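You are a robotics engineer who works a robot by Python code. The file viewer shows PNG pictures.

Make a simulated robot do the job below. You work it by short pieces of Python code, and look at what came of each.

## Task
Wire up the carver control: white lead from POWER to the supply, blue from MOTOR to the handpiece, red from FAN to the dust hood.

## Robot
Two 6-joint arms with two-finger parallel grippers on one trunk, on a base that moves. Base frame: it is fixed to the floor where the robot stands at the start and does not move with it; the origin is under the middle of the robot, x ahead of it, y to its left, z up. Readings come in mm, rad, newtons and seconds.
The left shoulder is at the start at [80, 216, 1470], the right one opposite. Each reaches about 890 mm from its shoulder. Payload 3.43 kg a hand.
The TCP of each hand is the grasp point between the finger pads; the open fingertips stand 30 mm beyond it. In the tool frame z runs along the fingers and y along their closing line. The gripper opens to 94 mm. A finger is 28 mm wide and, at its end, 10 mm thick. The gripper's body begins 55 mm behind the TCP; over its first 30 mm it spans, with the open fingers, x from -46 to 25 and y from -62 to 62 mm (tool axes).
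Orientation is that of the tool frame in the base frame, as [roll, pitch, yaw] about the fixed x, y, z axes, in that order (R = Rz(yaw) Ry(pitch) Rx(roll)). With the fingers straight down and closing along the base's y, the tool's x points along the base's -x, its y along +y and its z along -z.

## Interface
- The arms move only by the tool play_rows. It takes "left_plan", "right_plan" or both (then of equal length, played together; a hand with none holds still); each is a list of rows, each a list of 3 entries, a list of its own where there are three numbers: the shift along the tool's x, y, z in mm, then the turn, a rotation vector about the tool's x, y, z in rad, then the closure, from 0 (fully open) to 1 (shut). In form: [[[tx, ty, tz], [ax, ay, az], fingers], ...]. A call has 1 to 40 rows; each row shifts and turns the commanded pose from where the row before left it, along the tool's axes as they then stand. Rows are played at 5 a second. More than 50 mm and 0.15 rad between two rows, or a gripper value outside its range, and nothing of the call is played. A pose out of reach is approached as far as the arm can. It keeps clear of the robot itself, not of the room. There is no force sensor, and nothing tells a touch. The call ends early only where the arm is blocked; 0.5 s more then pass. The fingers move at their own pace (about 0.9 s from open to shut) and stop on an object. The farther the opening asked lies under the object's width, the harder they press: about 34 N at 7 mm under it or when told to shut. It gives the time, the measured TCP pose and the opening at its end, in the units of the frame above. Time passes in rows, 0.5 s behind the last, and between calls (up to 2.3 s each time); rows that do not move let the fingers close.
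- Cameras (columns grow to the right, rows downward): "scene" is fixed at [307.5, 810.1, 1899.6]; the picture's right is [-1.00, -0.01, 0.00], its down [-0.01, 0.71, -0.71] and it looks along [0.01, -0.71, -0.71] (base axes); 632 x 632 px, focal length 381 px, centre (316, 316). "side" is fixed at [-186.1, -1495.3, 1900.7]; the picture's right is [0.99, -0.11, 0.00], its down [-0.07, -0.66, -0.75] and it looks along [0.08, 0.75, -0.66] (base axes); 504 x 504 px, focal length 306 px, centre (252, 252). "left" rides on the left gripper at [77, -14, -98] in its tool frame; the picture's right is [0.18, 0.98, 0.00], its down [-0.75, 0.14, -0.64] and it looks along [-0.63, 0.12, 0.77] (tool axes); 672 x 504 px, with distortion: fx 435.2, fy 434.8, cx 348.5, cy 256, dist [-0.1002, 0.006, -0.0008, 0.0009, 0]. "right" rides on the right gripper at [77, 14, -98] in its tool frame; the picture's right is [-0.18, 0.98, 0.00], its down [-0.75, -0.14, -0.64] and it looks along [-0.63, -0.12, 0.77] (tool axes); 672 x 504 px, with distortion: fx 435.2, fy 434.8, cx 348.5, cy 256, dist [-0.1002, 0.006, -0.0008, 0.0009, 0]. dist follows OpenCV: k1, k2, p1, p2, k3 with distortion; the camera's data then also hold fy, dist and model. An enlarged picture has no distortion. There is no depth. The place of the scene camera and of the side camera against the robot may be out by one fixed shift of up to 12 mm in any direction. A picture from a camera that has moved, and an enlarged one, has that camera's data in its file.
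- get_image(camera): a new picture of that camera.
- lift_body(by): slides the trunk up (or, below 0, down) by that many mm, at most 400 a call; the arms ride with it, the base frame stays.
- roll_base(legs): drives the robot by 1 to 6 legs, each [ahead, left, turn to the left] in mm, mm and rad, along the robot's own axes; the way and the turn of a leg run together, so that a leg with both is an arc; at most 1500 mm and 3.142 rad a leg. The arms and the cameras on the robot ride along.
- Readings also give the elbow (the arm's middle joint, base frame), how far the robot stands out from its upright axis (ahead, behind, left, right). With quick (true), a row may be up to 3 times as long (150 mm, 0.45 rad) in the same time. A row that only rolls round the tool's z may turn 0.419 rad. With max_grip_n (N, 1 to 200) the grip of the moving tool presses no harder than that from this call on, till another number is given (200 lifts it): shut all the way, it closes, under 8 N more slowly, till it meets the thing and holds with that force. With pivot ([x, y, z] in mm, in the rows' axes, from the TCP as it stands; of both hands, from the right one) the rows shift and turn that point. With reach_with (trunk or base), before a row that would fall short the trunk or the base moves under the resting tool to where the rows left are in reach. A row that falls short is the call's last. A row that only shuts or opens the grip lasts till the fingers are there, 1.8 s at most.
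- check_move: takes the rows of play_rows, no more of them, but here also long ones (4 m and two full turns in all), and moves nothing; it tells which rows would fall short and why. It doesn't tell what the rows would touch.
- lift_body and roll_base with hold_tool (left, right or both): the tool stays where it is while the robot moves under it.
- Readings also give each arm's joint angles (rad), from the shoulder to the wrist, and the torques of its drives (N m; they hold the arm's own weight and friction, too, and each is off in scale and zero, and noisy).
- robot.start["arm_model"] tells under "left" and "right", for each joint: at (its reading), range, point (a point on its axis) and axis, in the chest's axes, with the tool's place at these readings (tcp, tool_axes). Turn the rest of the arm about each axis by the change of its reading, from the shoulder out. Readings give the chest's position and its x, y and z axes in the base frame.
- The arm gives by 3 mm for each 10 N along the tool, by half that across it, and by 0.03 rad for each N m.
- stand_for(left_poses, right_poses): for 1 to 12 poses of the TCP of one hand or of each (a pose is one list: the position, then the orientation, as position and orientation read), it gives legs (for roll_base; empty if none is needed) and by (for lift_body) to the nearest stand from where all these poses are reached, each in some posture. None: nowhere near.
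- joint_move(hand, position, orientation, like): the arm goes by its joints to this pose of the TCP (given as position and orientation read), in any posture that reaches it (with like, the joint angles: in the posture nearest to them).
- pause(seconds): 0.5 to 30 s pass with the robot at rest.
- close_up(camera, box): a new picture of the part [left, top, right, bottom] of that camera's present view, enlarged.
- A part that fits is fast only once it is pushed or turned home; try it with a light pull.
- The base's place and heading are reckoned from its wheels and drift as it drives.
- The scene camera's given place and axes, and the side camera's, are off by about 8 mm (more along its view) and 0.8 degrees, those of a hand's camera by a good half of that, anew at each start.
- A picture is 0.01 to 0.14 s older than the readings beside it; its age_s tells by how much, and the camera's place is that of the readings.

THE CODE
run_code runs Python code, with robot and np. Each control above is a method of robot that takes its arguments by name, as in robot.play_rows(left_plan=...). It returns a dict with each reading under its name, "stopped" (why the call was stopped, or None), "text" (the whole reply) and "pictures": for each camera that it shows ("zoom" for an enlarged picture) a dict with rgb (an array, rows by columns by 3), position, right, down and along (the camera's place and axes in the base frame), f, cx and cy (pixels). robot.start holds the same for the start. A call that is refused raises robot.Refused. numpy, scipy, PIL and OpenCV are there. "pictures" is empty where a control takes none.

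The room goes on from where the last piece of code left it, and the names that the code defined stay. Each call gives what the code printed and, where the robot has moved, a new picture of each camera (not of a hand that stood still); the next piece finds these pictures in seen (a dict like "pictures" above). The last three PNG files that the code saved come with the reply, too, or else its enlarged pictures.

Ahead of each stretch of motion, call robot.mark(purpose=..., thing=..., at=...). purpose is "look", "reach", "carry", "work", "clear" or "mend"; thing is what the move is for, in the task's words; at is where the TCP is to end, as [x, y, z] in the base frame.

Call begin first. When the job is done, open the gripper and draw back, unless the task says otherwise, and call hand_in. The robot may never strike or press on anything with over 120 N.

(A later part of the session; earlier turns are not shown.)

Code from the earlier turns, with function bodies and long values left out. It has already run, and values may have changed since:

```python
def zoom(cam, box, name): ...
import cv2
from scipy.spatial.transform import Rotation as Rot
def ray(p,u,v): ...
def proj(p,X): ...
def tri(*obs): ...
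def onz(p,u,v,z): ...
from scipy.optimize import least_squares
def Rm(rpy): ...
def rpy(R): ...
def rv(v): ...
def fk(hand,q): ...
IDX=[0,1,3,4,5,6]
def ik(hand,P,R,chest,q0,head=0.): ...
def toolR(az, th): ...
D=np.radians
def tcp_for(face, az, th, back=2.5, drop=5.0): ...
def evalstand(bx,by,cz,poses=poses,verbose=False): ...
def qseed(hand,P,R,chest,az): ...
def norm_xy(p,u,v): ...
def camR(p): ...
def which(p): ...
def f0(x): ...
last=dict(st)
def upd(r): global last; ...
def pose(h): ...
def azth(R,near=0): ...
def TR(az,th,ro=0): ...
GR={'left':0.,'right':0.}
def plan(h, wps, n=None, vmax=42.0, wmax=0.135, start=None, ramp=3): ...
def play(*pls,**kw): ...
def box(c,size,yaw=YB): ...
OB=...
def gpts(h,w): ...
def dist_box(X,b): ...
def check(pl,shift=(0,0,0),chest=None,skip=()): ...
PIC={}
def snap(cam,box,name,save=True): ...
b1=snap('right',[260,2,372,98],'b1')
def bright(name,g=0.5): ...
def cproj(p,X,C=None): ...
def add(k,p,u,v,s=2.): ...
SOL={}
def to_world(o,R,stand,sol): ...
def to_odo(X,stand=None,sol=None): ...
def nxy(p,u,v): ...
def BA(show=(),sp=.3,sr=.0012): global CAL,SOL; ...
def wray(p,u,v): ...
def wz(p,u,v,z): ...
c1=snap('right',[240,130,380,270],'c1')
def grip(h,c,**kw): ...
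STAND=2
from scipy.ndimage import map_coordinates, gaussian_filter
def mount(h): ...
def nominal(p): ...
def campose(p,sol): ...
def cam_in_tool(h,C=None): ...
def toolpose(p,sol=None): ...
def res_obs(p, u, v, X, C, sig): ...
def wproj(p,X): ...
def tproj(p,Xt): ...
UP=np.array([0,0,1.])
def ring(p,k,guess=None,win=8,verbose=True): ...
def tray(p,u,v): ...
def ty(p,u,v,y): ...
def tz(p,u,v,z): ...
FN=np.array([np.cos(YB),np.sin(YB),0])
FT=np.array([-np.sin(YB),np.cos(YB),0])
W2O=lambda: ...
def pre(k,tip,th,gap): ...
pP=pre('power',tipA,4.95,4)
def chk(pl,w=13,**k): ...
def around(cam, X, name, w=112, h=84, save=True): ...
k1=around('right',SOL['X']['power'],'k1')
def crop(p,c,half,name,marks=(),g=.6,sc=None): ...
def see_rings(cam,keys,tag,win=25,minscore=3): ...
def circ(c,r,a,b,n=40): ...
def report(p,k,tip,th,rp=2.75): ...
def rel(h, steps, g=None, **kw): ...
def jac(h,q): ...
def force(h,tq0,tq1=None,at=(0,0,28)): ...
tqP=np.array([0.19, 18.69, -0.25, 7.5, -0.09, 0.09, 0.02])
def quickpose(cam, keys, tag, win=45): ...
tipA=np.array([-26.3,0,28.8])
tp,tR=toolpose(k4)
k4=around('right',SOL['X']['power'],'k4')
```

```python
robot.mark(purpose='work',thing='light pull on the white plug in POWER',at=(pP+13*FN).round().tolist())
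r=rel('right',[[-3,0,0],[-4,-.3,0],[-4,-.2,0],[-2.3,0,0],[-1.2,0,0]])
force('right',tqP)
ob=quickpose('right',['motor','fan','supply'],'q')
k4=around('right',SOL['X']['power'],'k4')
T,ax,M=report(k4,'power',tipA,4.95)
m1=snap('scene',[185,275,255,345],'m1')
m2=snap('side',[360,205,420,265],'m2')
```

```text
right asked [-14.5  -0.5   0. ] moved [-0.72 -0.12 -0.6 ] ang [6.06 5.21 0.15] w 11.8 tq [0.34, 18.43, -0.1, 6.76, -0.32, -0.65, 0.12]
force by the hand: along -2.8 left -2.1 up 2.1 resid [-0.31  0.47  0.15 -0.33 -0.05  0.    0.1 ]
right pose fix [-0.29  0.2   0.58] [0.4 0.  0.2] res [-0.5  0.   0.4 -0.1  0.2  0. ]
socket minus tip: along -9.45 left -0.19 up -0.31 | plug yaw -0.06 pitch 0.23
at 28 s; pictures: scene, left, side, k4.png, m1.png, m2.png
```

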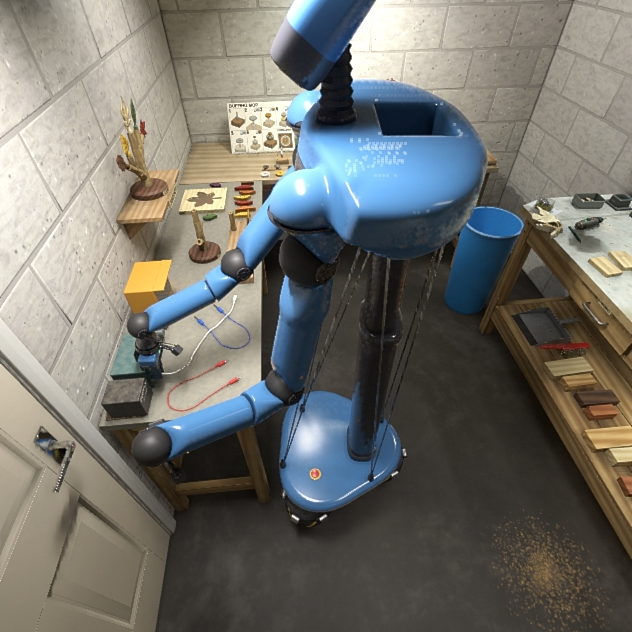

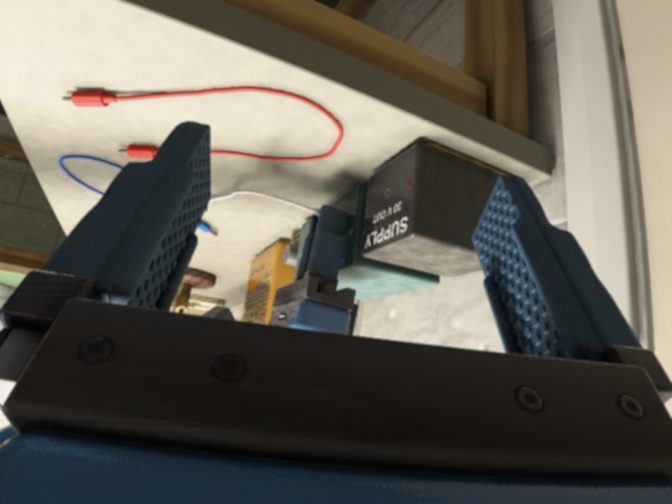

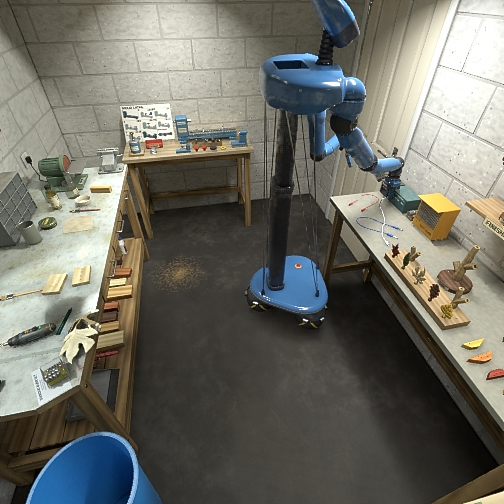

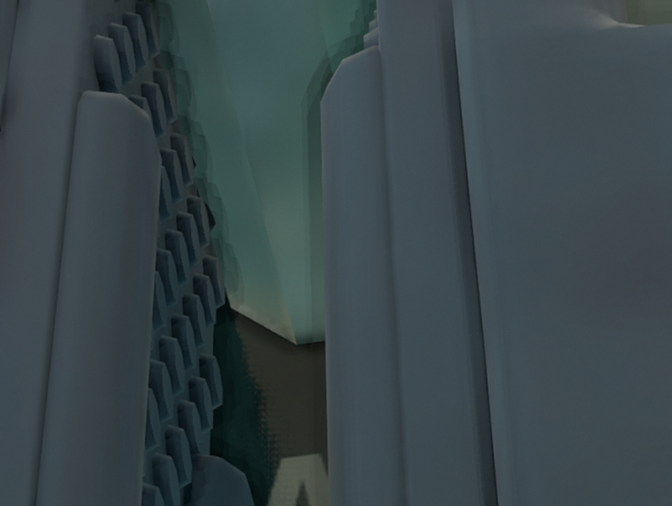

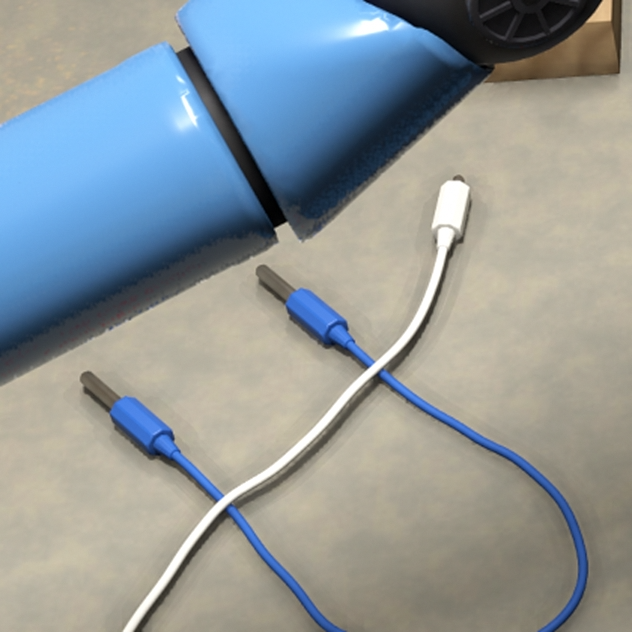

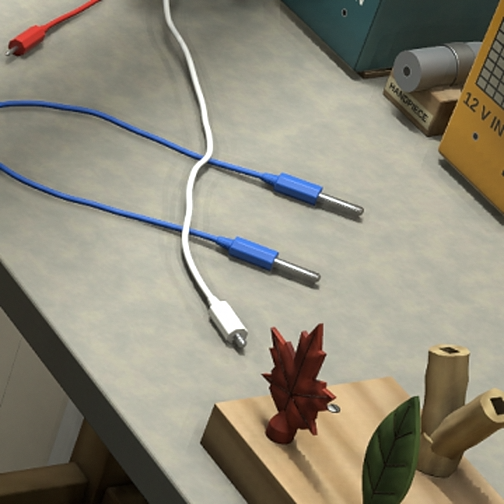

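```python
def wtri(*obs):
    A=np.zeros((3,3));b=np.zeros(3);R=[]
    for p,u,v in obs:
        o,d=wray(p,u,v);M=np.eye(3)-np.outer(d,d);A+=M;b+=M@o;R.append((o,M))
    X=np.linalg.solve(A,b);return to_odo(X),[round(float(np.linalg.norm(M@(X-o))),2) for o,M in R]
print(wtri((m1,459,178),(m2,241,345)),wtri((m1,444,249),(m2,214,303)))
Bt=wz(m1,459,178,856.3);Br=wz(m1,444,249,856.3);print(Bt,Br,wz(m2,241,345,856.3),wz(m2,214,303,856.3))
Bt=(Bt+wz(m2,241,345,856.3))/2;Br=(Br+wz(m2,214,303,856.3))/2
dB=(Bt-Br)/np.linalg.norm(Bt-Br);azB=np.degrees(np.arctan2(dB[1],dB[0]));print(np.linalg.norm(Bt-Br),azB)
faceB=(Bt+Br)/2+dB*(24.1-9.45)
pB,_=tcp_for(faceB,D(azB),D(5),back=2.8,drop=4.5);print(pB)
def best_pose(h):
    key=(h,last['clock']);ps=[p for p in PIC.values() if p['cam']==h and p['clock']==last['clock'] and p['stand']==STAND]
    if not ps: ps=[snap(h,None,'tmp',save=False)]
    tp,tR=toolpose(ps[0]);return to_odo(tp),rv([0,0,-SOL['stand'][STAND][3]])@tR
p0,R0=best_pose('right');print(p0,pose('right')[0])
GR['right']=.64
def wB(p0): return [list(p0-4*FN+[0,0,22])+[6,5,.64],[790,55,975,-8,5,.64],[690,-170,975,-70,5,.64],list(pB+[0,8,40])+[azB,5,.64],list(pB)+[azB,5,.64]]
pl=plan('right',wB(p0),start=(p0,R0),vmax=40);chk(pl)
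```

```text
(array([ 660.69, -327.97,  856.38]), [0.52, 0.52]) (array([ 661.63, -284.22,  854.61]), [0.64, 0.64])
[ 661.32 -328.69  856.06] [ 660.49 -282.26  856.06] [ 660.3  -327.79  856.06] [ 661.25 -285.66  856.06]
44.279159105525 -90.08021438923443
[ 660.85 -301.39  882.67]
[837.55  91.95 916.49] [837.9  91.9 916.2]
right 19 rows; joint margin [ 0.12 12.  ] ik err 0.0 q end [ 0.25 -0.04  0.    1.67 -0.08 -1.6   1.32] {'ctl': (2.6, 0), 'sup': (11.2, 0), 'table': (-0.4, 18)}
at 28 s; pictures: none, as the robot has not moved
```

```python
OB['table']=box((490,-1400,798),(560,1600,52),0)
robot.mark(purpose='clear',thing='white plug in POWER',at=(p0+[-4,0,22]).round().tolist())
GR['right']=1.
r=grip('right',.64)
p0,R0=best_pose('right')
pl=plan('right',[list(p0-4*FN+[0,0,22])+[6,5,.64],[790,55,975,-8,5,.64],[690,-170,970,-70,5,.64],list(pB+[0,5,32])+[azB,5,.62]],start=(p0,R0),vmax=40);chk(pl)
robot.mark(purpose='reach',thing='white lead, second plug',at=pB.round().tolist())
r=play(pl)
n1=around('right',faceB+W2O()+[0,8,0],'n1',w=130,h=130)
n2=around('left',SOL['X']['power'],'n2')
n3=around('scene',SOL['X']['power'],'n3',w=60)
```

```text
right width 33.9 [835.6, 92.3, 917.1]
right 18 rows; joint margin [ 0.14 12.  ] ik err 0.0 q end [ 0.24 -0.04  0.    1.77 -0.09 -1.7   1.32] {'ctl': (4.3, 0), 'sup': (11.4, 0), 'table': (33.6, 17)}
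right t 34.0 at [ 661.1 -296.6  917.2] [-90.02   5.16  -0.38] err [ 0.25 -0.21  2.53] w 35.9 q [0.234, -0.042, 0.0, 1.78, -0.093, -1.723, 1.319] chest [250.6, 18.0, 1470.4]
at 34 s; pictures: scene, right, side, n1.png, n2.png, n3.png
```

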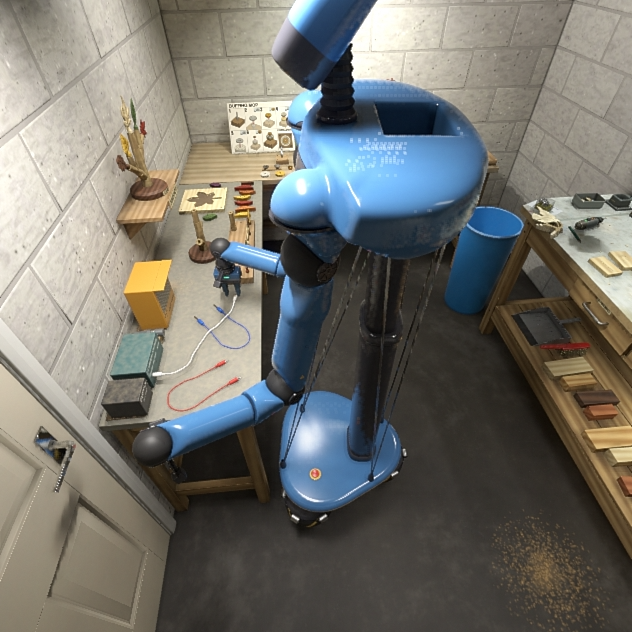

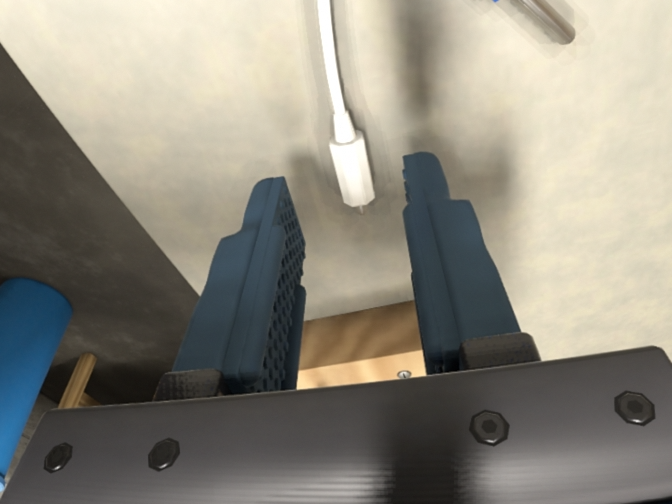

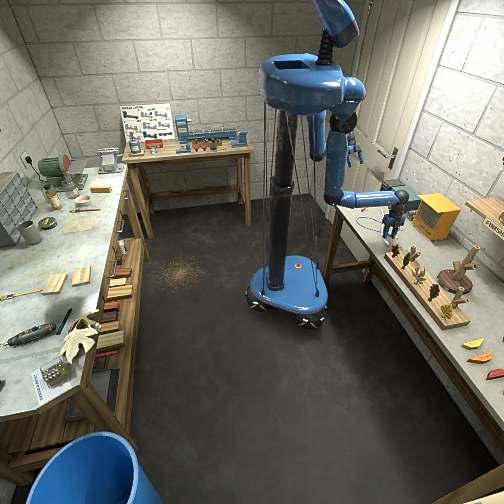

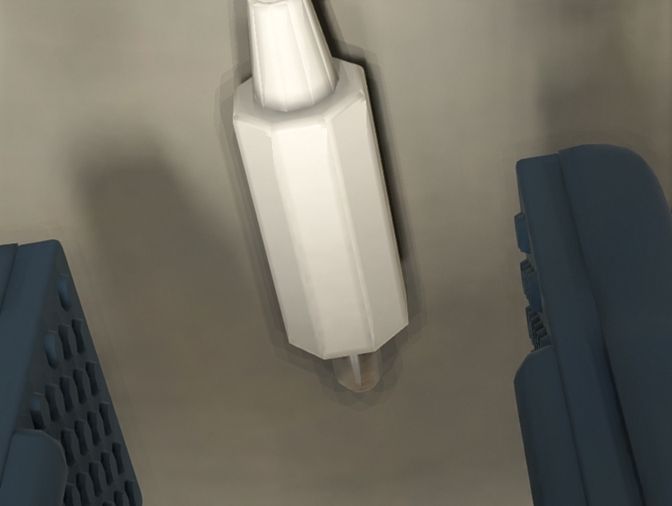

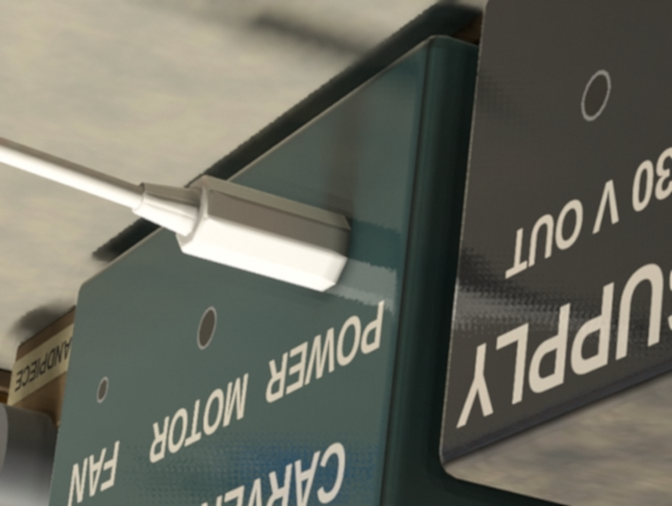

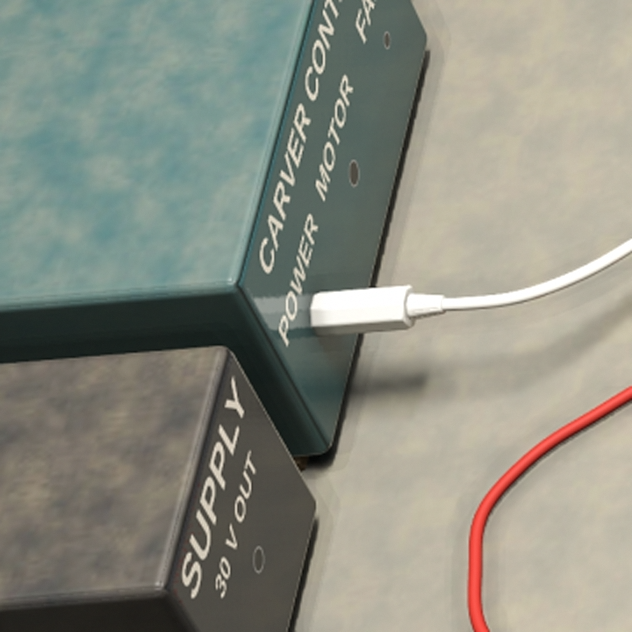

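```python
def plugR(az,pi,ro): return rv([0,0,D(az)])@rv([0,-D(pi),0])@rv([D(ro),0,0])
def vert(i,x=0,af=13.):
    # octagon corner i: -2,-1 lie to the plug's right of the top, 1,2 to its left
    a=D(22.5+45*(abs(i)-1))*np.sign(i);r=af/2/np.cos(D(22.5));return np.array([x,r*np.sin(a),r*np.cos(a)])
def fitplug(obs,x0,zs=None,sp=10,tool=False):
    def f(x):
        R=plugR(*x[3:6]);r=[((wproj(p,x[:3]+R@np.array(m,float))[0]-[u,v])/s) for p,u,v,m,s in obs]
        if zs: r.append([(x[2]-x0[2])/zs])
        r.append([x[4]/sp,x[5]/15]);return np.concatenate(r)
    s=least_squares(f,x0);sd=np.sqrt(np.diag(np.linalg.inv(s.jac.T@s.jac)))
    print('face(odo)',to_odo(s.x[:3]),'az,pitch,roll',s.x[3:],'sd',sd,'res',s.fun.round(1));return s.x
obsA=[(b1,300,376,vert(-2),2),(b1,339,382,vert(-1),2),(b1,398,370,vert(1),2),(b1,440,343,vert(2),2),(c1,441,451,vert(-2),2),(c1,479,472,vert(-1),2),(c1,535,464,vert(1),2),(c1,571,431,vert(2),2)]
xA=fitplug(obsA+[(b1,391,449,(9.45,0,0),3)],np.r_[814,-394,856,168,0,0])
RA=plugR(*xA[3:])
for p,u,v,i in [(c1,375,215,-2),(c1,418,240,-1),(c1,480,230,1),(c1,524,195,2)]:
    xs=np.linspace(-35,-20,151);e=[np.linalg.norm(wproj(p,xA[:3]+RA@vert(i,x))[0]-[u,v]) for x in xs];print(i,xs[np.argmin(e)],min(e))
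print((SOL['X']['w1rear']-xA[:3])@RA)
obsB=[(n1,289,343,vert(-2),1.5),(n1,325,358,vert(-1),1.5),(n1,374,350,vert(1),1.5),(n1,409,322,vert(2),1.5),
 (n1,233,118,vert(-2,-26.5),3),(n1,271,134,vert(-1,-26.5),3),(n1,328,121,vert(1,-26.5),3),(n1,366,96,vert(2,-26.5),3),(m2,241,345,(9.45,0,0),3),(m2,214,303,(-38.5,0,0),3),(m1,444,249,(-38.5,0,0),3)]
xB=fitplug(obsB,np.r_[faceB+W2O(),-90,0,0])
```

```text
face(odo) [ 820.7  -393.41  856.36] az,pitch,roll [168.23   0.06  -1.  ] sd [0.17 0.12 0.26 0.86 1.44 1.2 ] res [-0.8 -0.5 -0.1  0.4  0.3 -0.2  0.3  0.3 -1.1 -0.1 -0.   0.3  0.1 -0.   0.6 -0.5  1.   0.3  0.  -0.1]
-2 -28.1 2.7985809167768245
-1 -27.6 0.18453689626262534
1 -27.5 2.7801818605782147
2 -27.5 2.1006308889458722
[-38.55  -0.26   0.12]
face(odo) [ 660.68 -320.8   856.67] az,pitch,roll [-89.55   2.41  -0.44] sd [0.15 0.59 0.74 0.34 0.77 1.2 ] res [-0.3 -0.2 -0.6 -0.   0.7 -0.3  0.1  0.4  0.   0.7  0.2 -0.5 -0.1  0.4  0.2 -0.2  1.   0.4 -1.3 -0.6  0.2  0.5  0.2 -0. ]
at 34 s; pictures: none, as the robot has not moved
```

```python
obsB=[(n1,289,343,vert(-2),1.5),(n1,325,358,vert(-1),1.5),(n1,374,350,vert(1),1.5),(n1,409,322,vert(2),1.5),
 (n1,233,118,vert(-2,-27.6),3),(n1,271,134,vert(-1,-27.6),3),(n1,328,121,vert(1,-27.6),3),(n1,366,96,vert(2,-27.6),3),(m2,241,345,(9.45,0,0),3),(m2,214,303,(-38.5,0,0),3),(m1,444,249,(-38.5,0,0),3)]
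xB=fitplug(obsB,np.r_[faceB+W2O(),-90,0,0])
def wire(x,Lb=27.6,lp=9.45,rp=2.7,af=13.):
    R=plugR(*x[3:6]);P_=[]
    V=[np.array([0,np.sin(D(22.5+45*i)),np.cos(D(22.5+45*i))])*af/2/np.cos(D(22.5)) for i in range(9)]
    for i in range(8):
        for xx in (0,-Lb): P_+=list(np.linspace(V[i],V[i+1],5)+[xx,0,0])
    P_+=list(circ(np.array([lp-1.5,0,0]),rp,[0,1,0],[0,0,1],20))+list(circ(np.array([lp,0,0]),rp-1.2,[0,1,0],[0,0,1],10))+list(circ(np.array([-Lb-10.9,0,0]),2.8,[0,1,0],[0,0,1],16))
    return x[:3]+np.array(P_)@R.T
crop(m2,(228,325),40,'o1',[(wproj(m2,wire(xB)),(255,0,0))],g=1)
crop(m1,(452,214),50,'o2',[(wproj(m1,wire(xB)),(255,0,0))],g=1)
n4=around('side',xB[:3]+[0,12,0],'n4',w=24)
```

```text
face(odo) [ 660.53 -321.55  855.41] az,pitch,roll [-89.85  -0.52  -0.71] sd [0.15 0.6  0.75 0.33 0.7  1.15] res [-0.2 -0.6 -0.2  0.4  0.7  0.3 -0.3  0.2 -0.2  0.1  0.2 -0.5 -0.   0.4  0.1 -0.7  0.8  1.4 -1.  -0.7  0.2 -0.2 -0.1 -0. ]
o1 origin 188 285 scale 9
o2 origin 402 164 scale 7
at 34 s; pictures: o1.png, o2.png, n4.png
```

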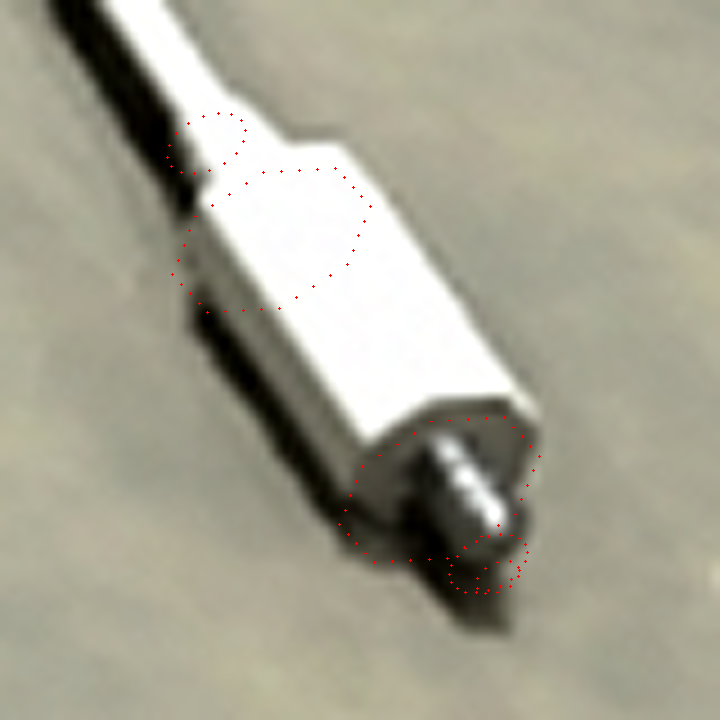

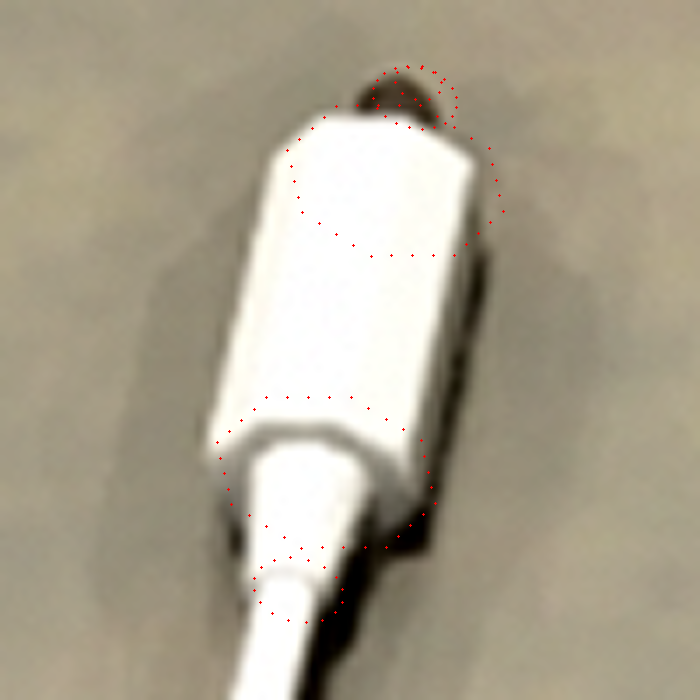

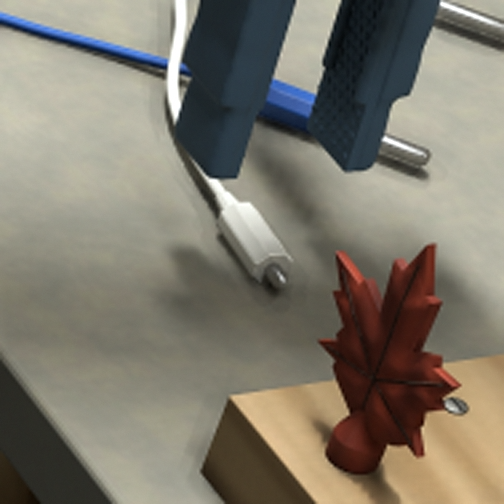

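```python
xB=fitplug(obsB[:8],np.r_[xB[:2],856.3,-90,0,0],zs=.5,sp=.3)
p0,R0=best_pose('right');print(p0,azth(R0,-90))
pB,_=tcp_for(to_odo(xB[:3]),D(xB[3]),D(5),back=2.8,drop=4.4);print(pB)
pl=plan('right',[list(pB)+[xB[3],5,.62]],start=(p0,R0),vmax=14,ramp=2);chk(pl)
r=play(pl)
n5=around('right',xB[:3]+[0,12,0],'n5',w=150,h=140)
```

```text
face(odo) [ 660.56 -321.41  855.7 ] az,pitch,roll [-89.77  -0.13  -0.67] sd [0.14 0.33 0.44 0.33 0.28 1.16] res [-0.1 -0.3 -0.2  0.7  0.8  0.4 -0.2  0.4 -0.3 -0.1  0.  -0.8 -0.1  0.1 -0.  -1.  -0.7 -0.4 -0. ]
[ 660.9  -296.8   917.68] (np.float64(-89.9433369323906), np.float64(5.1933511036045745), np.float64(-0.414715589916904))
[ 660.49 -302.05  882.41]
right 5 rows; joint margin [0.3 0. ] ik err 0.0 q end [ 0.25 -0.04  0.    1.66 -0.08 -1.6   1.31] {'table': (1.3, 4)}
right t 35.3 at [ 659.4 -303.   882.4] [-89.88   5.1   -0.03] err [-1.09 -0.95 -0.01] w 35.9 q [0.253, -0.044, 0.0, 1.67, -0.089, -1.604, 1.312] chest [250.6, 18.0, 1470.4]
at 35 s; pictures: scene, right, side, n5.png
```

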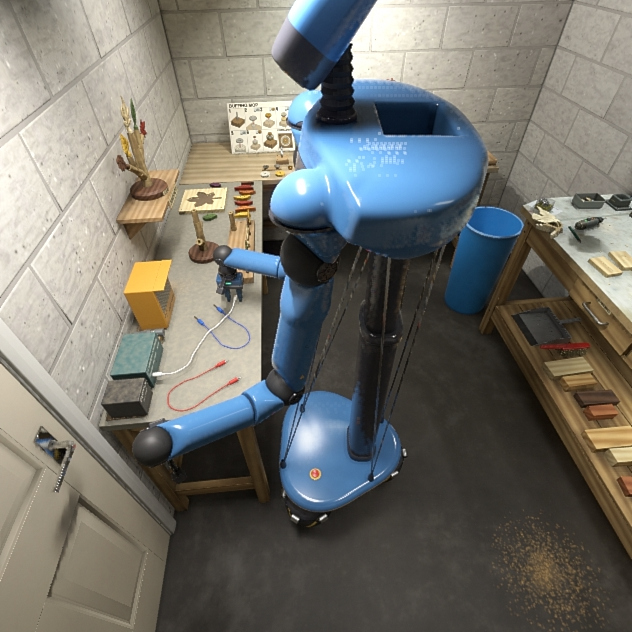

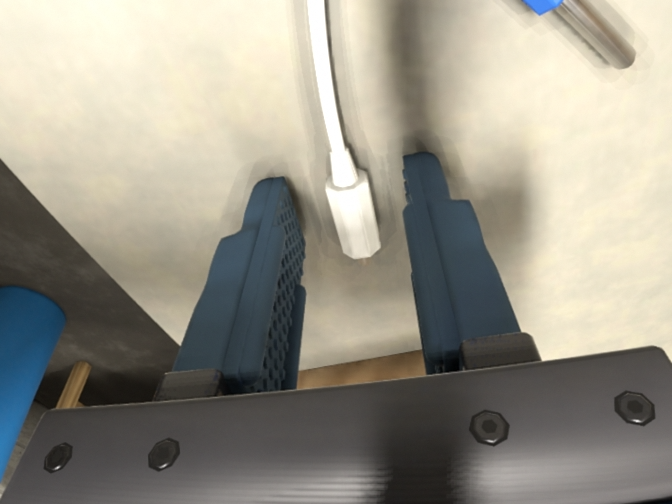

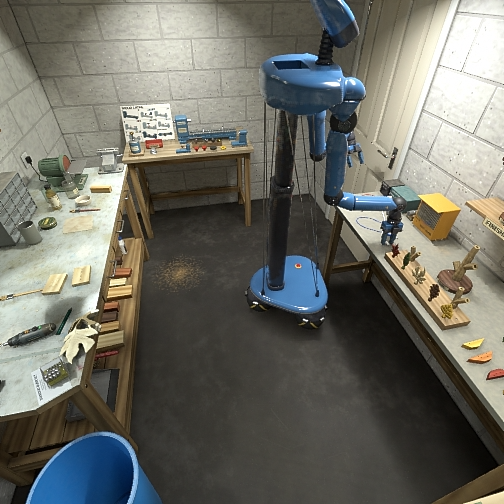

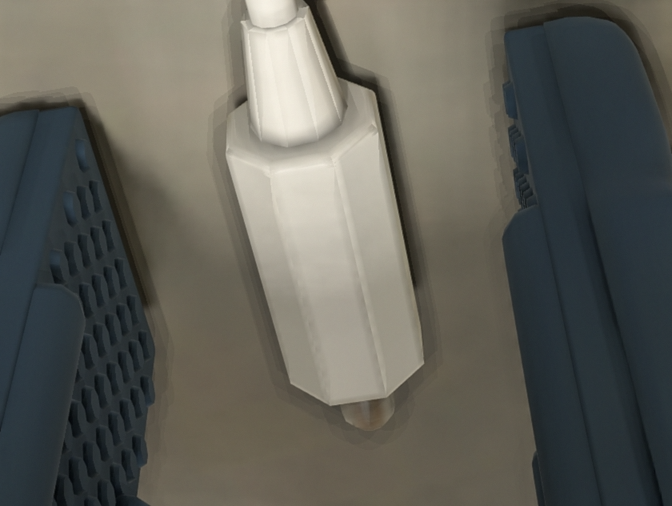

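```python
def fit_in_tool(obs,th,x0=(-17,0,28),zs=None,ys=None,sp=.5,sy=5,verbose=True):
    # x: face centre in the tool frame, then yaw, pitch, roll of the plug against its nominal lie
    B=toolR(0,D(th)).T
    def f(x):
        R=B@plugR(*x[3:6]);r=[((tproj(p,x[:3]+R@np.array(m,float))[0]-[u,v])/s) for p,u,v,m,s in obs]
        if zs is not None: r.append([(x[:3]@B[:,2]-zs[0])/zs[1]])
        if ys is not None: r.append([(x[:3]+R@[-14,0,0])[1]/ys])
        r.append([x[3]/sy,x[4]/sp,x[5]/5]);return np.concatenate(r)
    s=least_squares(f,np.r_[x0,0,0,0]);sd=np.sqrt(np.diag(np.linalg.inv(s.jac.T@s.jac)))
    if verbose: print('face in tool',s.x[:3],'yaw,pitch,roll',s.x[3:],'sd',sd,'up',round(s.x[:3]@B[:,2],2),'res',s.fun.round(1))
    return s.x[:3],B@plugR(*s.x[3:6])
o5=[(n5,290,382,vert(-2),1.5),(n5,331,405,vert(-1),1.5),(n5,387,397,vert(1),1.5),(n5,424,364,vert(2),1.5),(n5,227,153,vert(-2,-27.6),3),(n5,270,172,vert(-1,-27.6),3),(n5,337,162,vert(1,-27.6),3),(n5,381,127,vert(2,-27.6),3)]
fit_in_tool(o5,5.1)
p0,R0=best_pose('right');print(p0,to_odo(xB[:3])[2]-p0[2])
fB,RB=fit_in_tool(o5,5.1,zs=(to_odo(xB[:3])[2]-p0[2],.5))
print('A for comparison');fit_in_tool([o for o in obsA if o[0] is c1],4.93,zs=(-26.4,.5))
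tipB=fB*[1,0,1]+RB[:,0]*9.45;pS=pre('supply',tipB,5.1,4);print(tipB,pS)
GR['right']=1.
def wS(): return [list(p0+[0,3,25])+[-89,5.1,1],[640,-190,1000,-55,10,1],[620,50,1040,-10,14,1],[690,165,995,6.15,9,1],list(pS-45*FN+[0,0,14])+[6.15,5.1,1],list(pS)+[6.15,5.1,1]]
pl=plan('right',wS(),start=(p0,R0),vmax=34);chk(pl);GR['right']=.62
```

```text
face in tool [-16.89   0.75  28.56] yaw,pitch,roll [-0.12 -0.07  0.21] sd [0.64 0.14 0.8  0.3  0.43 0.93] up -26.95 res [ 0.4  0.4 -0.5  0.  -0.2  0.1  0.2 -0.4  0.1 -0.3  0.5  0.1 -0.3 -0.  -0.3  0.1 -0.  -0.1  0. ]
[ 659.91 -302.28  882.37] -26.66782588440367
face in tool [-16.73   0.77  28.36] yaw,pitch,roll [-0.13 -0.14  0.22] sd [0.37 0.12 0.45 0.29 0.38 0.93] up -26.76 res [ 0.3  0.4 -0.5  0.1 -0.1  0.2  0.3 -0.3  0.1 -0.4  0.5  0.  -0.3 -0.1 -0.2  0.  -0.2 -0.  -0.3  0. ]
A for comparison
face in tool [-16.97  -1.    28.08] yaw,pitch,roll [0.68 0.03 0.15] sd [0.45 0.2  0.52 2.29 0.5  2.09] up -26.51 res [-0.6 -0.1 -0.   0.4 -0.1  0.1  0.7 -0.3 -0.2  0.1  0.1  0. ]
[-26.14  -0.02  29.22] [814.76 178.04 916.68]
right 25 rows; joint margin [ 0.04 12.  ] ik err 6.7 q end [-0.68  0.94  0.    0.22 -0.05 -1.06  0.59] {'ctl': (37.0, 24), 'sup': (15.5, 24), 'table': (6.8, 0)}
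at 35 s; pictures: none, as the robot has not moved
```

```python
robot.mark(purpose='reach',thing='white lead, second plug',at=p0.round().tolist())
r=grip('right',1.)
n6=snap('right',[285,150,415,280],'n6')
pl=plan('right',[list(p0+[0,3,25])+[-89,5.1,1],[640,-190,1000,-55,10,1],[625,40,1040,-12,15,1],[715,168,1040,6.15,9,1]],start=(p0,R0),vmax=34);chk(pl)
if 8<r['right_gripper_width']<15:
    robot.mark(purpose='carry',thing='white lead to the supply',at=[715,168,1040])
    r=play(pl)
```

```text
right width 11.8 [661.4, -301.6, 883.0]
right 21 rows; joint margin [ 0.05 11.  ] ik err 0.0 q end [-0.8   0.47  0.    1.47 -0.1  -1.81  0.66] {'table': (6.6, 0)}
right t 40.8 at [ 715.1  168.7 1040.6] [6.07 9.28 0.15] err [0.1 0.7 0.6] w 11.8 q [-0.801, 0.466, 0.0, 1.475, -0.105, -1.813, 0.663] chest [250.6, 18.4, 1470.4]
at 41 s; pictures: scene, right, side, n6.png
```

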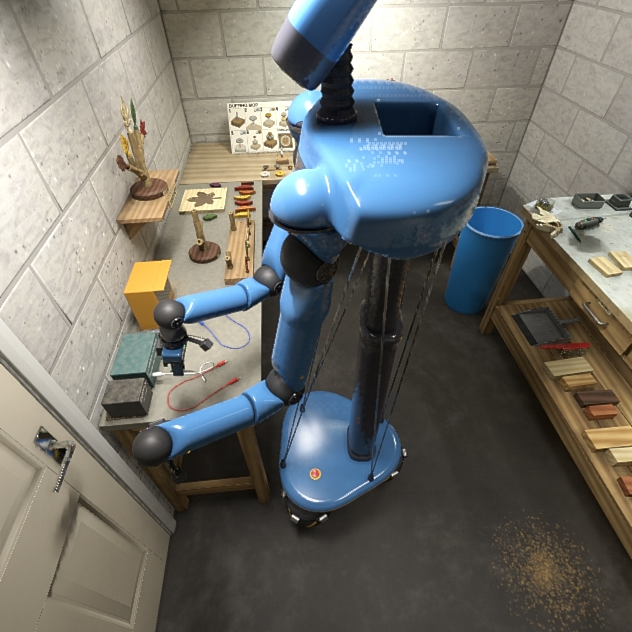

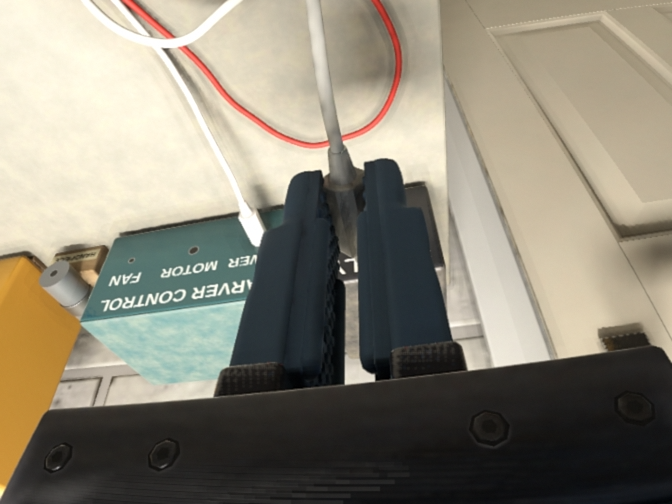

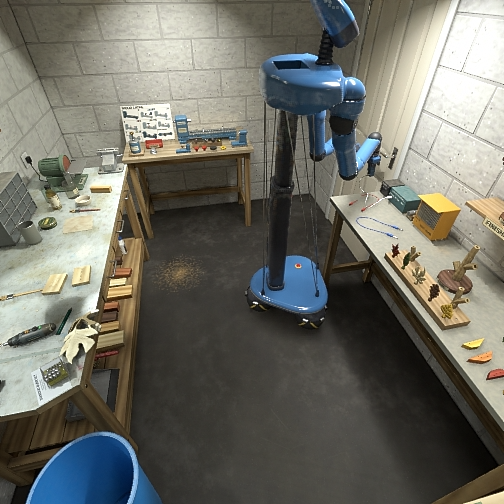

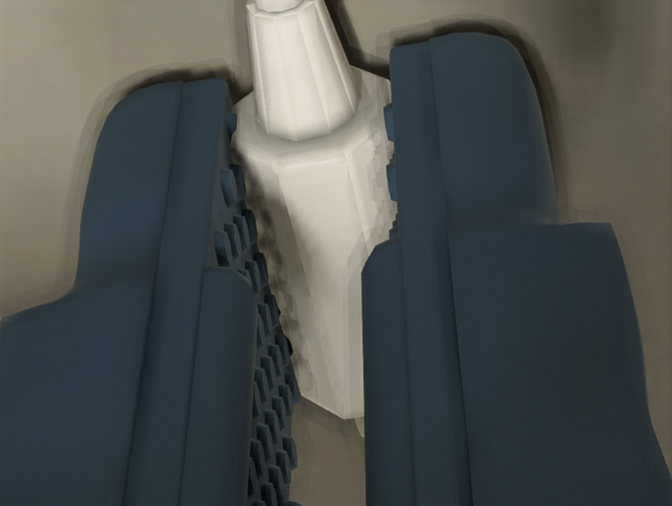

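```python
m3=snap('side',[345,165,415,235],'m3')
m4=snap('scene',[150,335,250,435],'m4')
n7=snap('right',[285,150,415,280],'n7')
```

```text
at 41 s; pictures: m3.png, m4.png, n7.png
```

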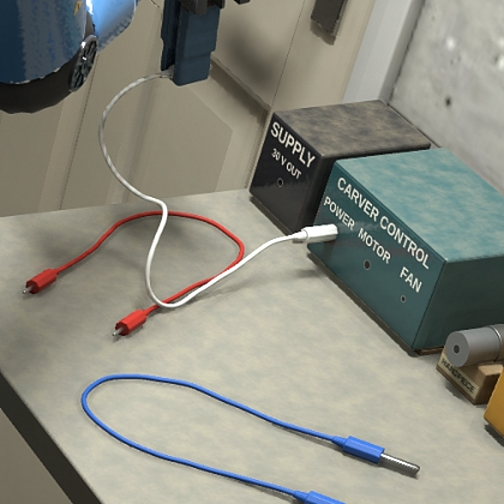

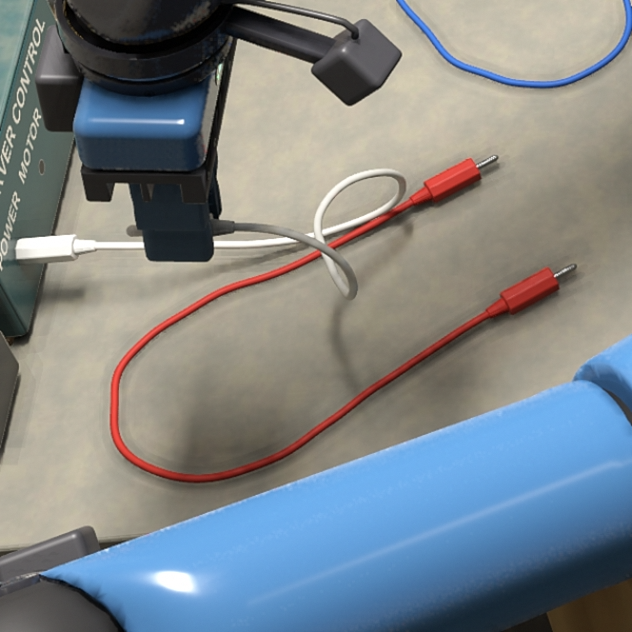

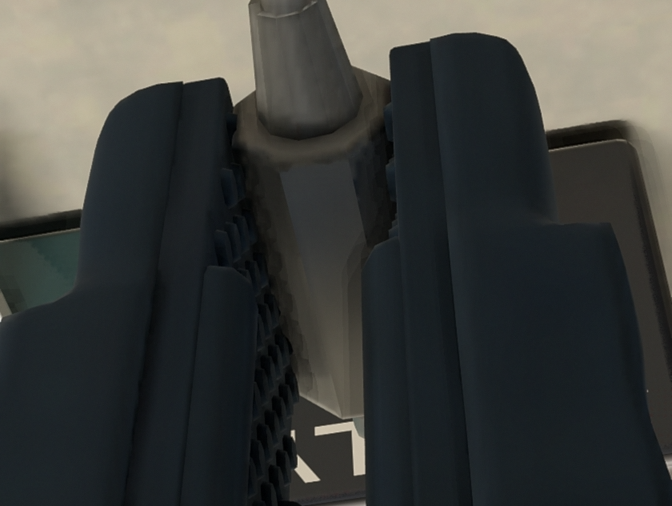

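```python
o6=[(n7,303,396,vert(-2),2),(n7,345,418,vert(-1),1.5),(n7,281,171,vert(-1,-27.6),3),(n7,348,161,vert(1,-27.6),3)]
fB2,RB2=fit_in_tool(o6,5.1,zs=(-26.9,.3),ys=.1,sy=1)
tipB=fB2+RB2[:,0]*9.45;pS=pre('supply',tipB,5.1,8);print(tipB,pS)
p0,R0=best_pose('right')
pl=plan('right',[list(pS+[0,0,100])+[6.15,5.1,1]],start=(p0,R0),vmax=30,ramp=2);chk(pl)
robot.mark(purpose='carry',thing='white lead to the supply',at=pS.round().tolist())
r=play(pl)
dz=pS[2]-best_pose('right')[0][2];print(dz)
r=upd(robot.lift_body(by=float(round(dz,1))));print(r['text'])
```

```text
face in tool [-16.29   0.08  28.68] yaw,pitch,roll [ 0.16 -0.46 -0.2 ] sd [0.3  0.12 0.3  0.36 0.42 1.21] up -27.12 res [-0.4 -0.1  0.1  1.2 -0.7 -0.5  0.2 -1.  -0.7  0.4  0.2 -0.9 -0. ]
[-25.69   0.11  29.59] [811.21 177.52 917.09]
right 6 rows; joint margin [0.21 0.  ] ik err 0.0 q end [-0.68  0.75  0.    0.9  -0.05 -1.58  0.57] {'sup': (49.3, 5)}
right t 42.4 at [ 811.9  176.9 1017. ] [ 6.39  5.1  -0.03] err [ 0.69 -0.62 -0.09] w 11.8 q [-0.679, 0.752, 0.0, 0.908, -0.047, -1.583, 0.564] chest [250.7, 18.2, 1470.4]
-99.86962521401381
clock: 44.2
left_position: [696.0, 369.6, 914.1]
left_orientation: [3.137, 0.61, 2.008]
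left_gripper_width: 94.0
left_joint angles: [0.656, 0.133, 0.0, 1.766, 0.651, -1.958, -1.553]
left_joint torques: [0.14, 14.01, 0.15, 4.15, 0.51, 0.14, 0.07]
left_elbow: [398.4, 285.4, 1017.0]
right_position: [810.7, 177.8, 917.2]
right_orientation: [-3.141, 0.089, -3.03]
right_gripper_width: 11.7
right_joint angles: [-0.681, 0.75, 0.0, 0.911, -0.047, -1.587, 0.565]
right_joint torques: [0.02, 20.48, -0.24, 7.26, -0.1, 0.21, 0.08]
right_elbow: [543.3, -25.2, 1130.5]
trunk travel left (down, up): [-701.0, 139.0]
robot x, y, heading: [249.0, 17.8, -0.002]
stands out: [602.0, 365.0, 522.0, 351.0]
chest position: [251.2, 16.8, 1369.3]
chest axes: [[1.0, -0.0003, 0.0], [0.0003, 1.0, 0.0], [0.0, 0.0, 1.0]]
at 44 s; pictures: scene, right, left, side
```

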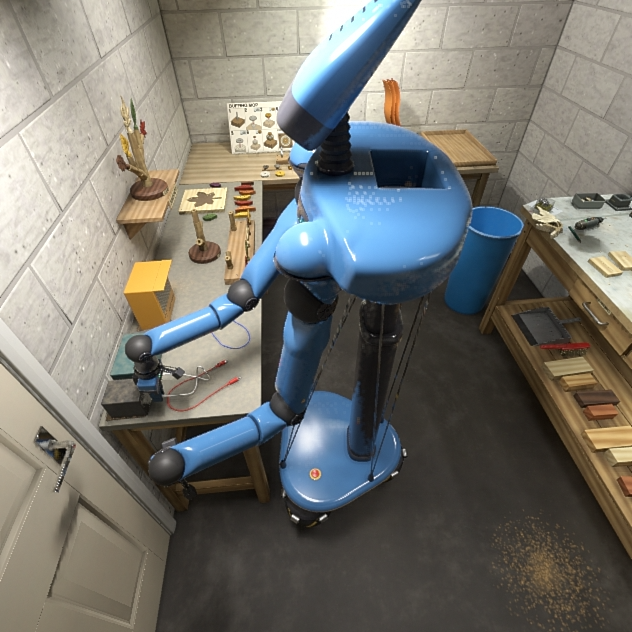

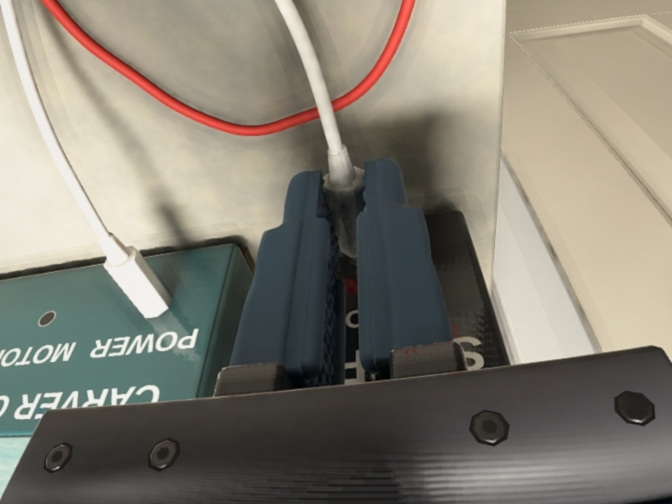

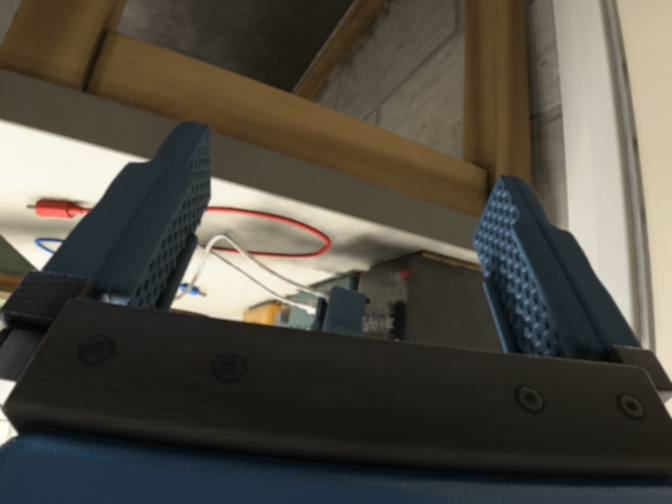

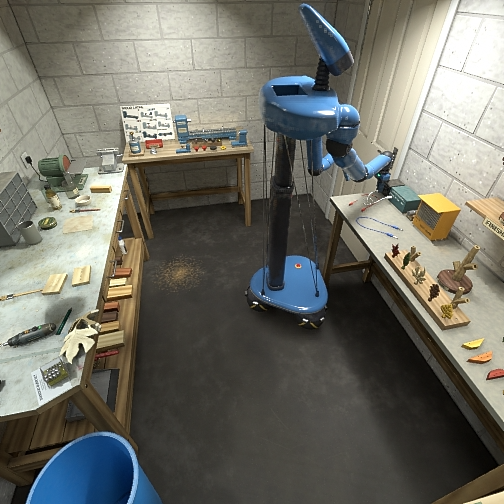

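```python
tqS=np.array(last['right_joint torques'])
ob=quickpose('right',['motor'],'q')
s1=around('right',SOL['X']['supply'],'s1')
s2=around('left',SOL['X']['supply'],'s2')
s3=around('scene',SOL['X']['supply'],'s3',w=60)
T,ax,M=report(s1,'supply',tipB,5.1,2.7)
print(wproj(s1,SOL['X']['supply']),wproj(s2,SOL['X']['supply']),wproj(s2,T))
```

```text
right pose fix [-0.16 -0.76  0.78] [-0.4 -0.1 -0.2] res [-0.2  0.1]
socket minus tip: along 8.62 left 0.50 up -0.62 | plug yaw 0.23 pitch -0.02
[[352.09 242.25]] [[336.76 246.68]] [[281.28 241.01]]
at 44 s; pictures: s1.png, s2.png, s3.png
```

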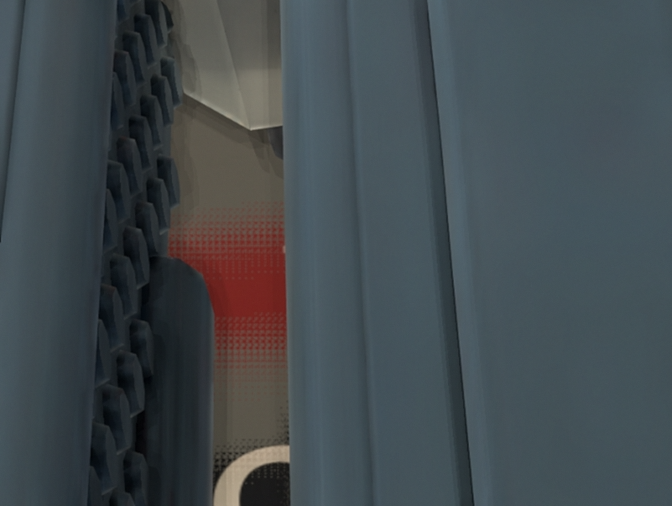

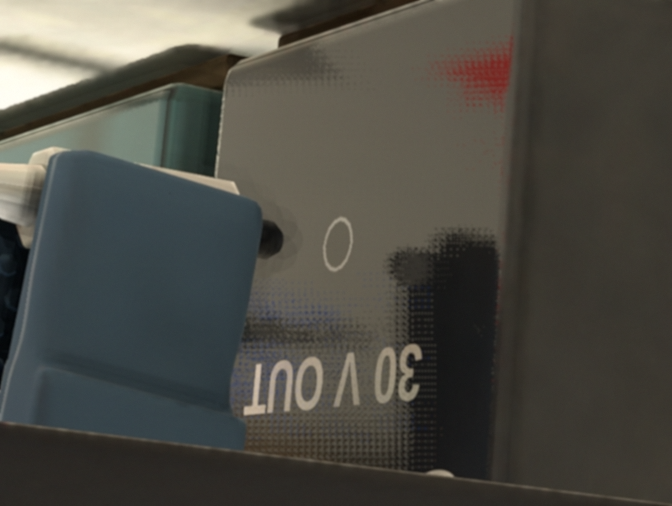

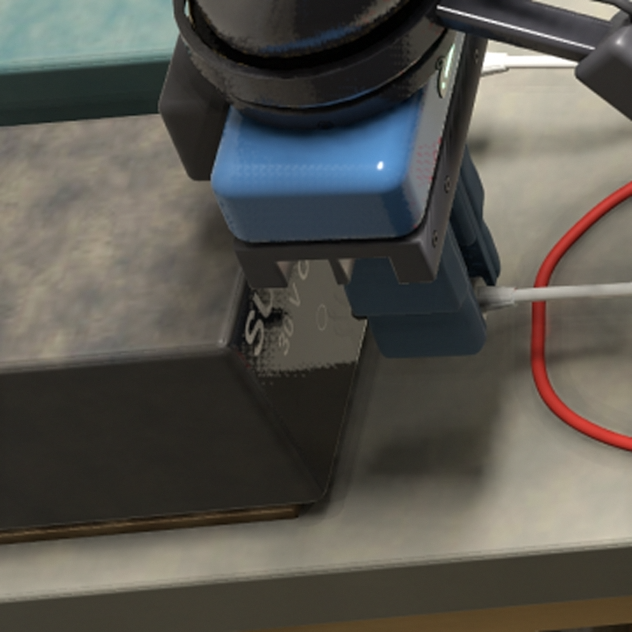

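```python
def onface(p,uv,k):
    out=[]
    for u,v in uv:
        o,d=wray(p,u,v);out.append(o+d*((SOL['X'][k]-o)@FN)/(d@FN))
    return np.array(out)
def print_edges(p,k,thr=None,step=3):
    g=gaussian_filter(p['rgb'].astype(float).min(2),.8);thr=thr or (np.median(g)+np.percentile(g,99.5))/2
    cs,_=cv2.findContours((g>thr).astype(np.uint8),cv2.RETR_LIST,cv2.CHAIN_APPROX_NONE)
    uv=np.concatenate([c[::step,0] for c in cs if len(c)>30])+.5
    return onface(p,uv,k)
ES=print_edges(PIC['ksupply'],'supply')
c,s_=ring(s2,'supply',(338,244),3);sh2=c-wproj(s2,SOL['X']['supply'])[0];print(sh2)
crop(s1,(260,370),135,'o1',[(wproj(s1,ES),(255,0,0))])
crop(s2,(300,243),60,'o2',[(wproj(s2,circ(SOL['X']['supply'],3.6,FT,UP))+sh2,(255,0,0)),(wproj(s2,M)+sh2,(0,255,0))])
```

```text
supply [337.95 244.31   3.56] score 5.9 pred [336.76 246.68]
[ 1.19 -2.37]
o1 origin 125 235 scale 2
o2 origin 240 183 scale 6
at 44 s; pictures: o1.png, o2.png
```

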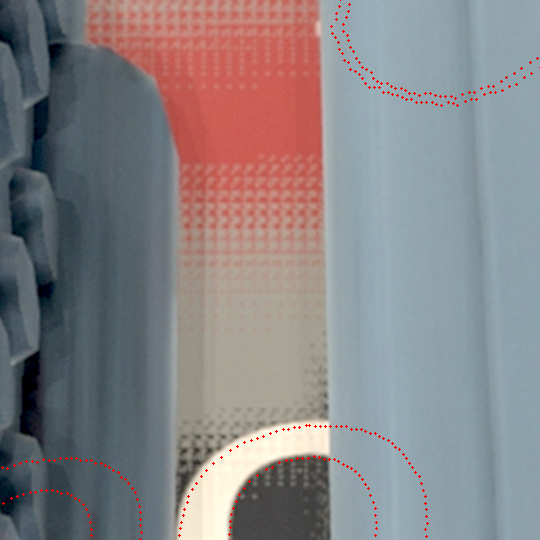

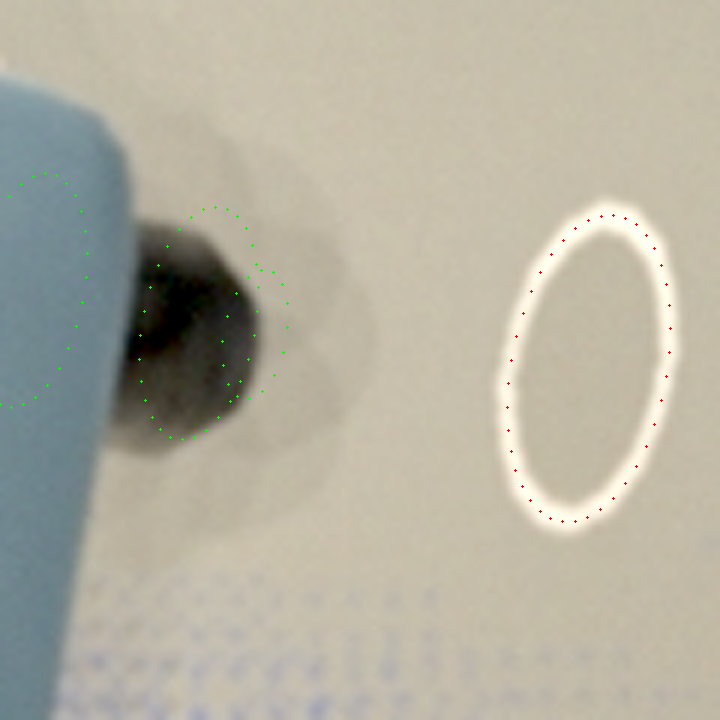

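```python
robot.mark(purpose='work',thing='white plug into the supply',at=(pS+18.5*FN).round().tolist())
r=rel('right',[[2,.3,-1.1],[3,0,0],[2.5,0,0],[2.5,0,0],[2.5,0,0],[3,0,0],[3,0,0],[3,0,0],[3,0,0],[2.7,0,0],[2,0,0]])
force('right',tqS)
ob=quickpose('right',['motor'],'q')
s4=around('right',SOL['X']['supply'],'s4')
tipB=tipB+[.55,0,-.55]
T,ax,M=report(s4,'supply',tipB,5.1,2.7)
s5=around('left',SOL['X']['supply'],'s5')
```

```text
right asked [29.2  0.3 -1.1] moved [19.1  -0.05 -0.4 ] ang [ 6.44  4.07 -0.21] w 11.7 tq [6.39, 27.19, -0.1, 10.74, -2.35, 4.1, 0.03]
force by the hand: along 19.6 left 0.4 up -2.9 resid [ 0.23  0.4   0.14 -0.26  0.04  0.   -0.05]
right pose fix [-0.27 -0.29  0.1 ] [-0.1  0.  -0.1] res [-0.1 -0. ]
socket minus tip: along -9.42 left 0.11 up 0.18 | plug yaw 0.30 pitch -1.02
at 47 s; pictures: scene, right, left, side, s4.png, s5.png
```

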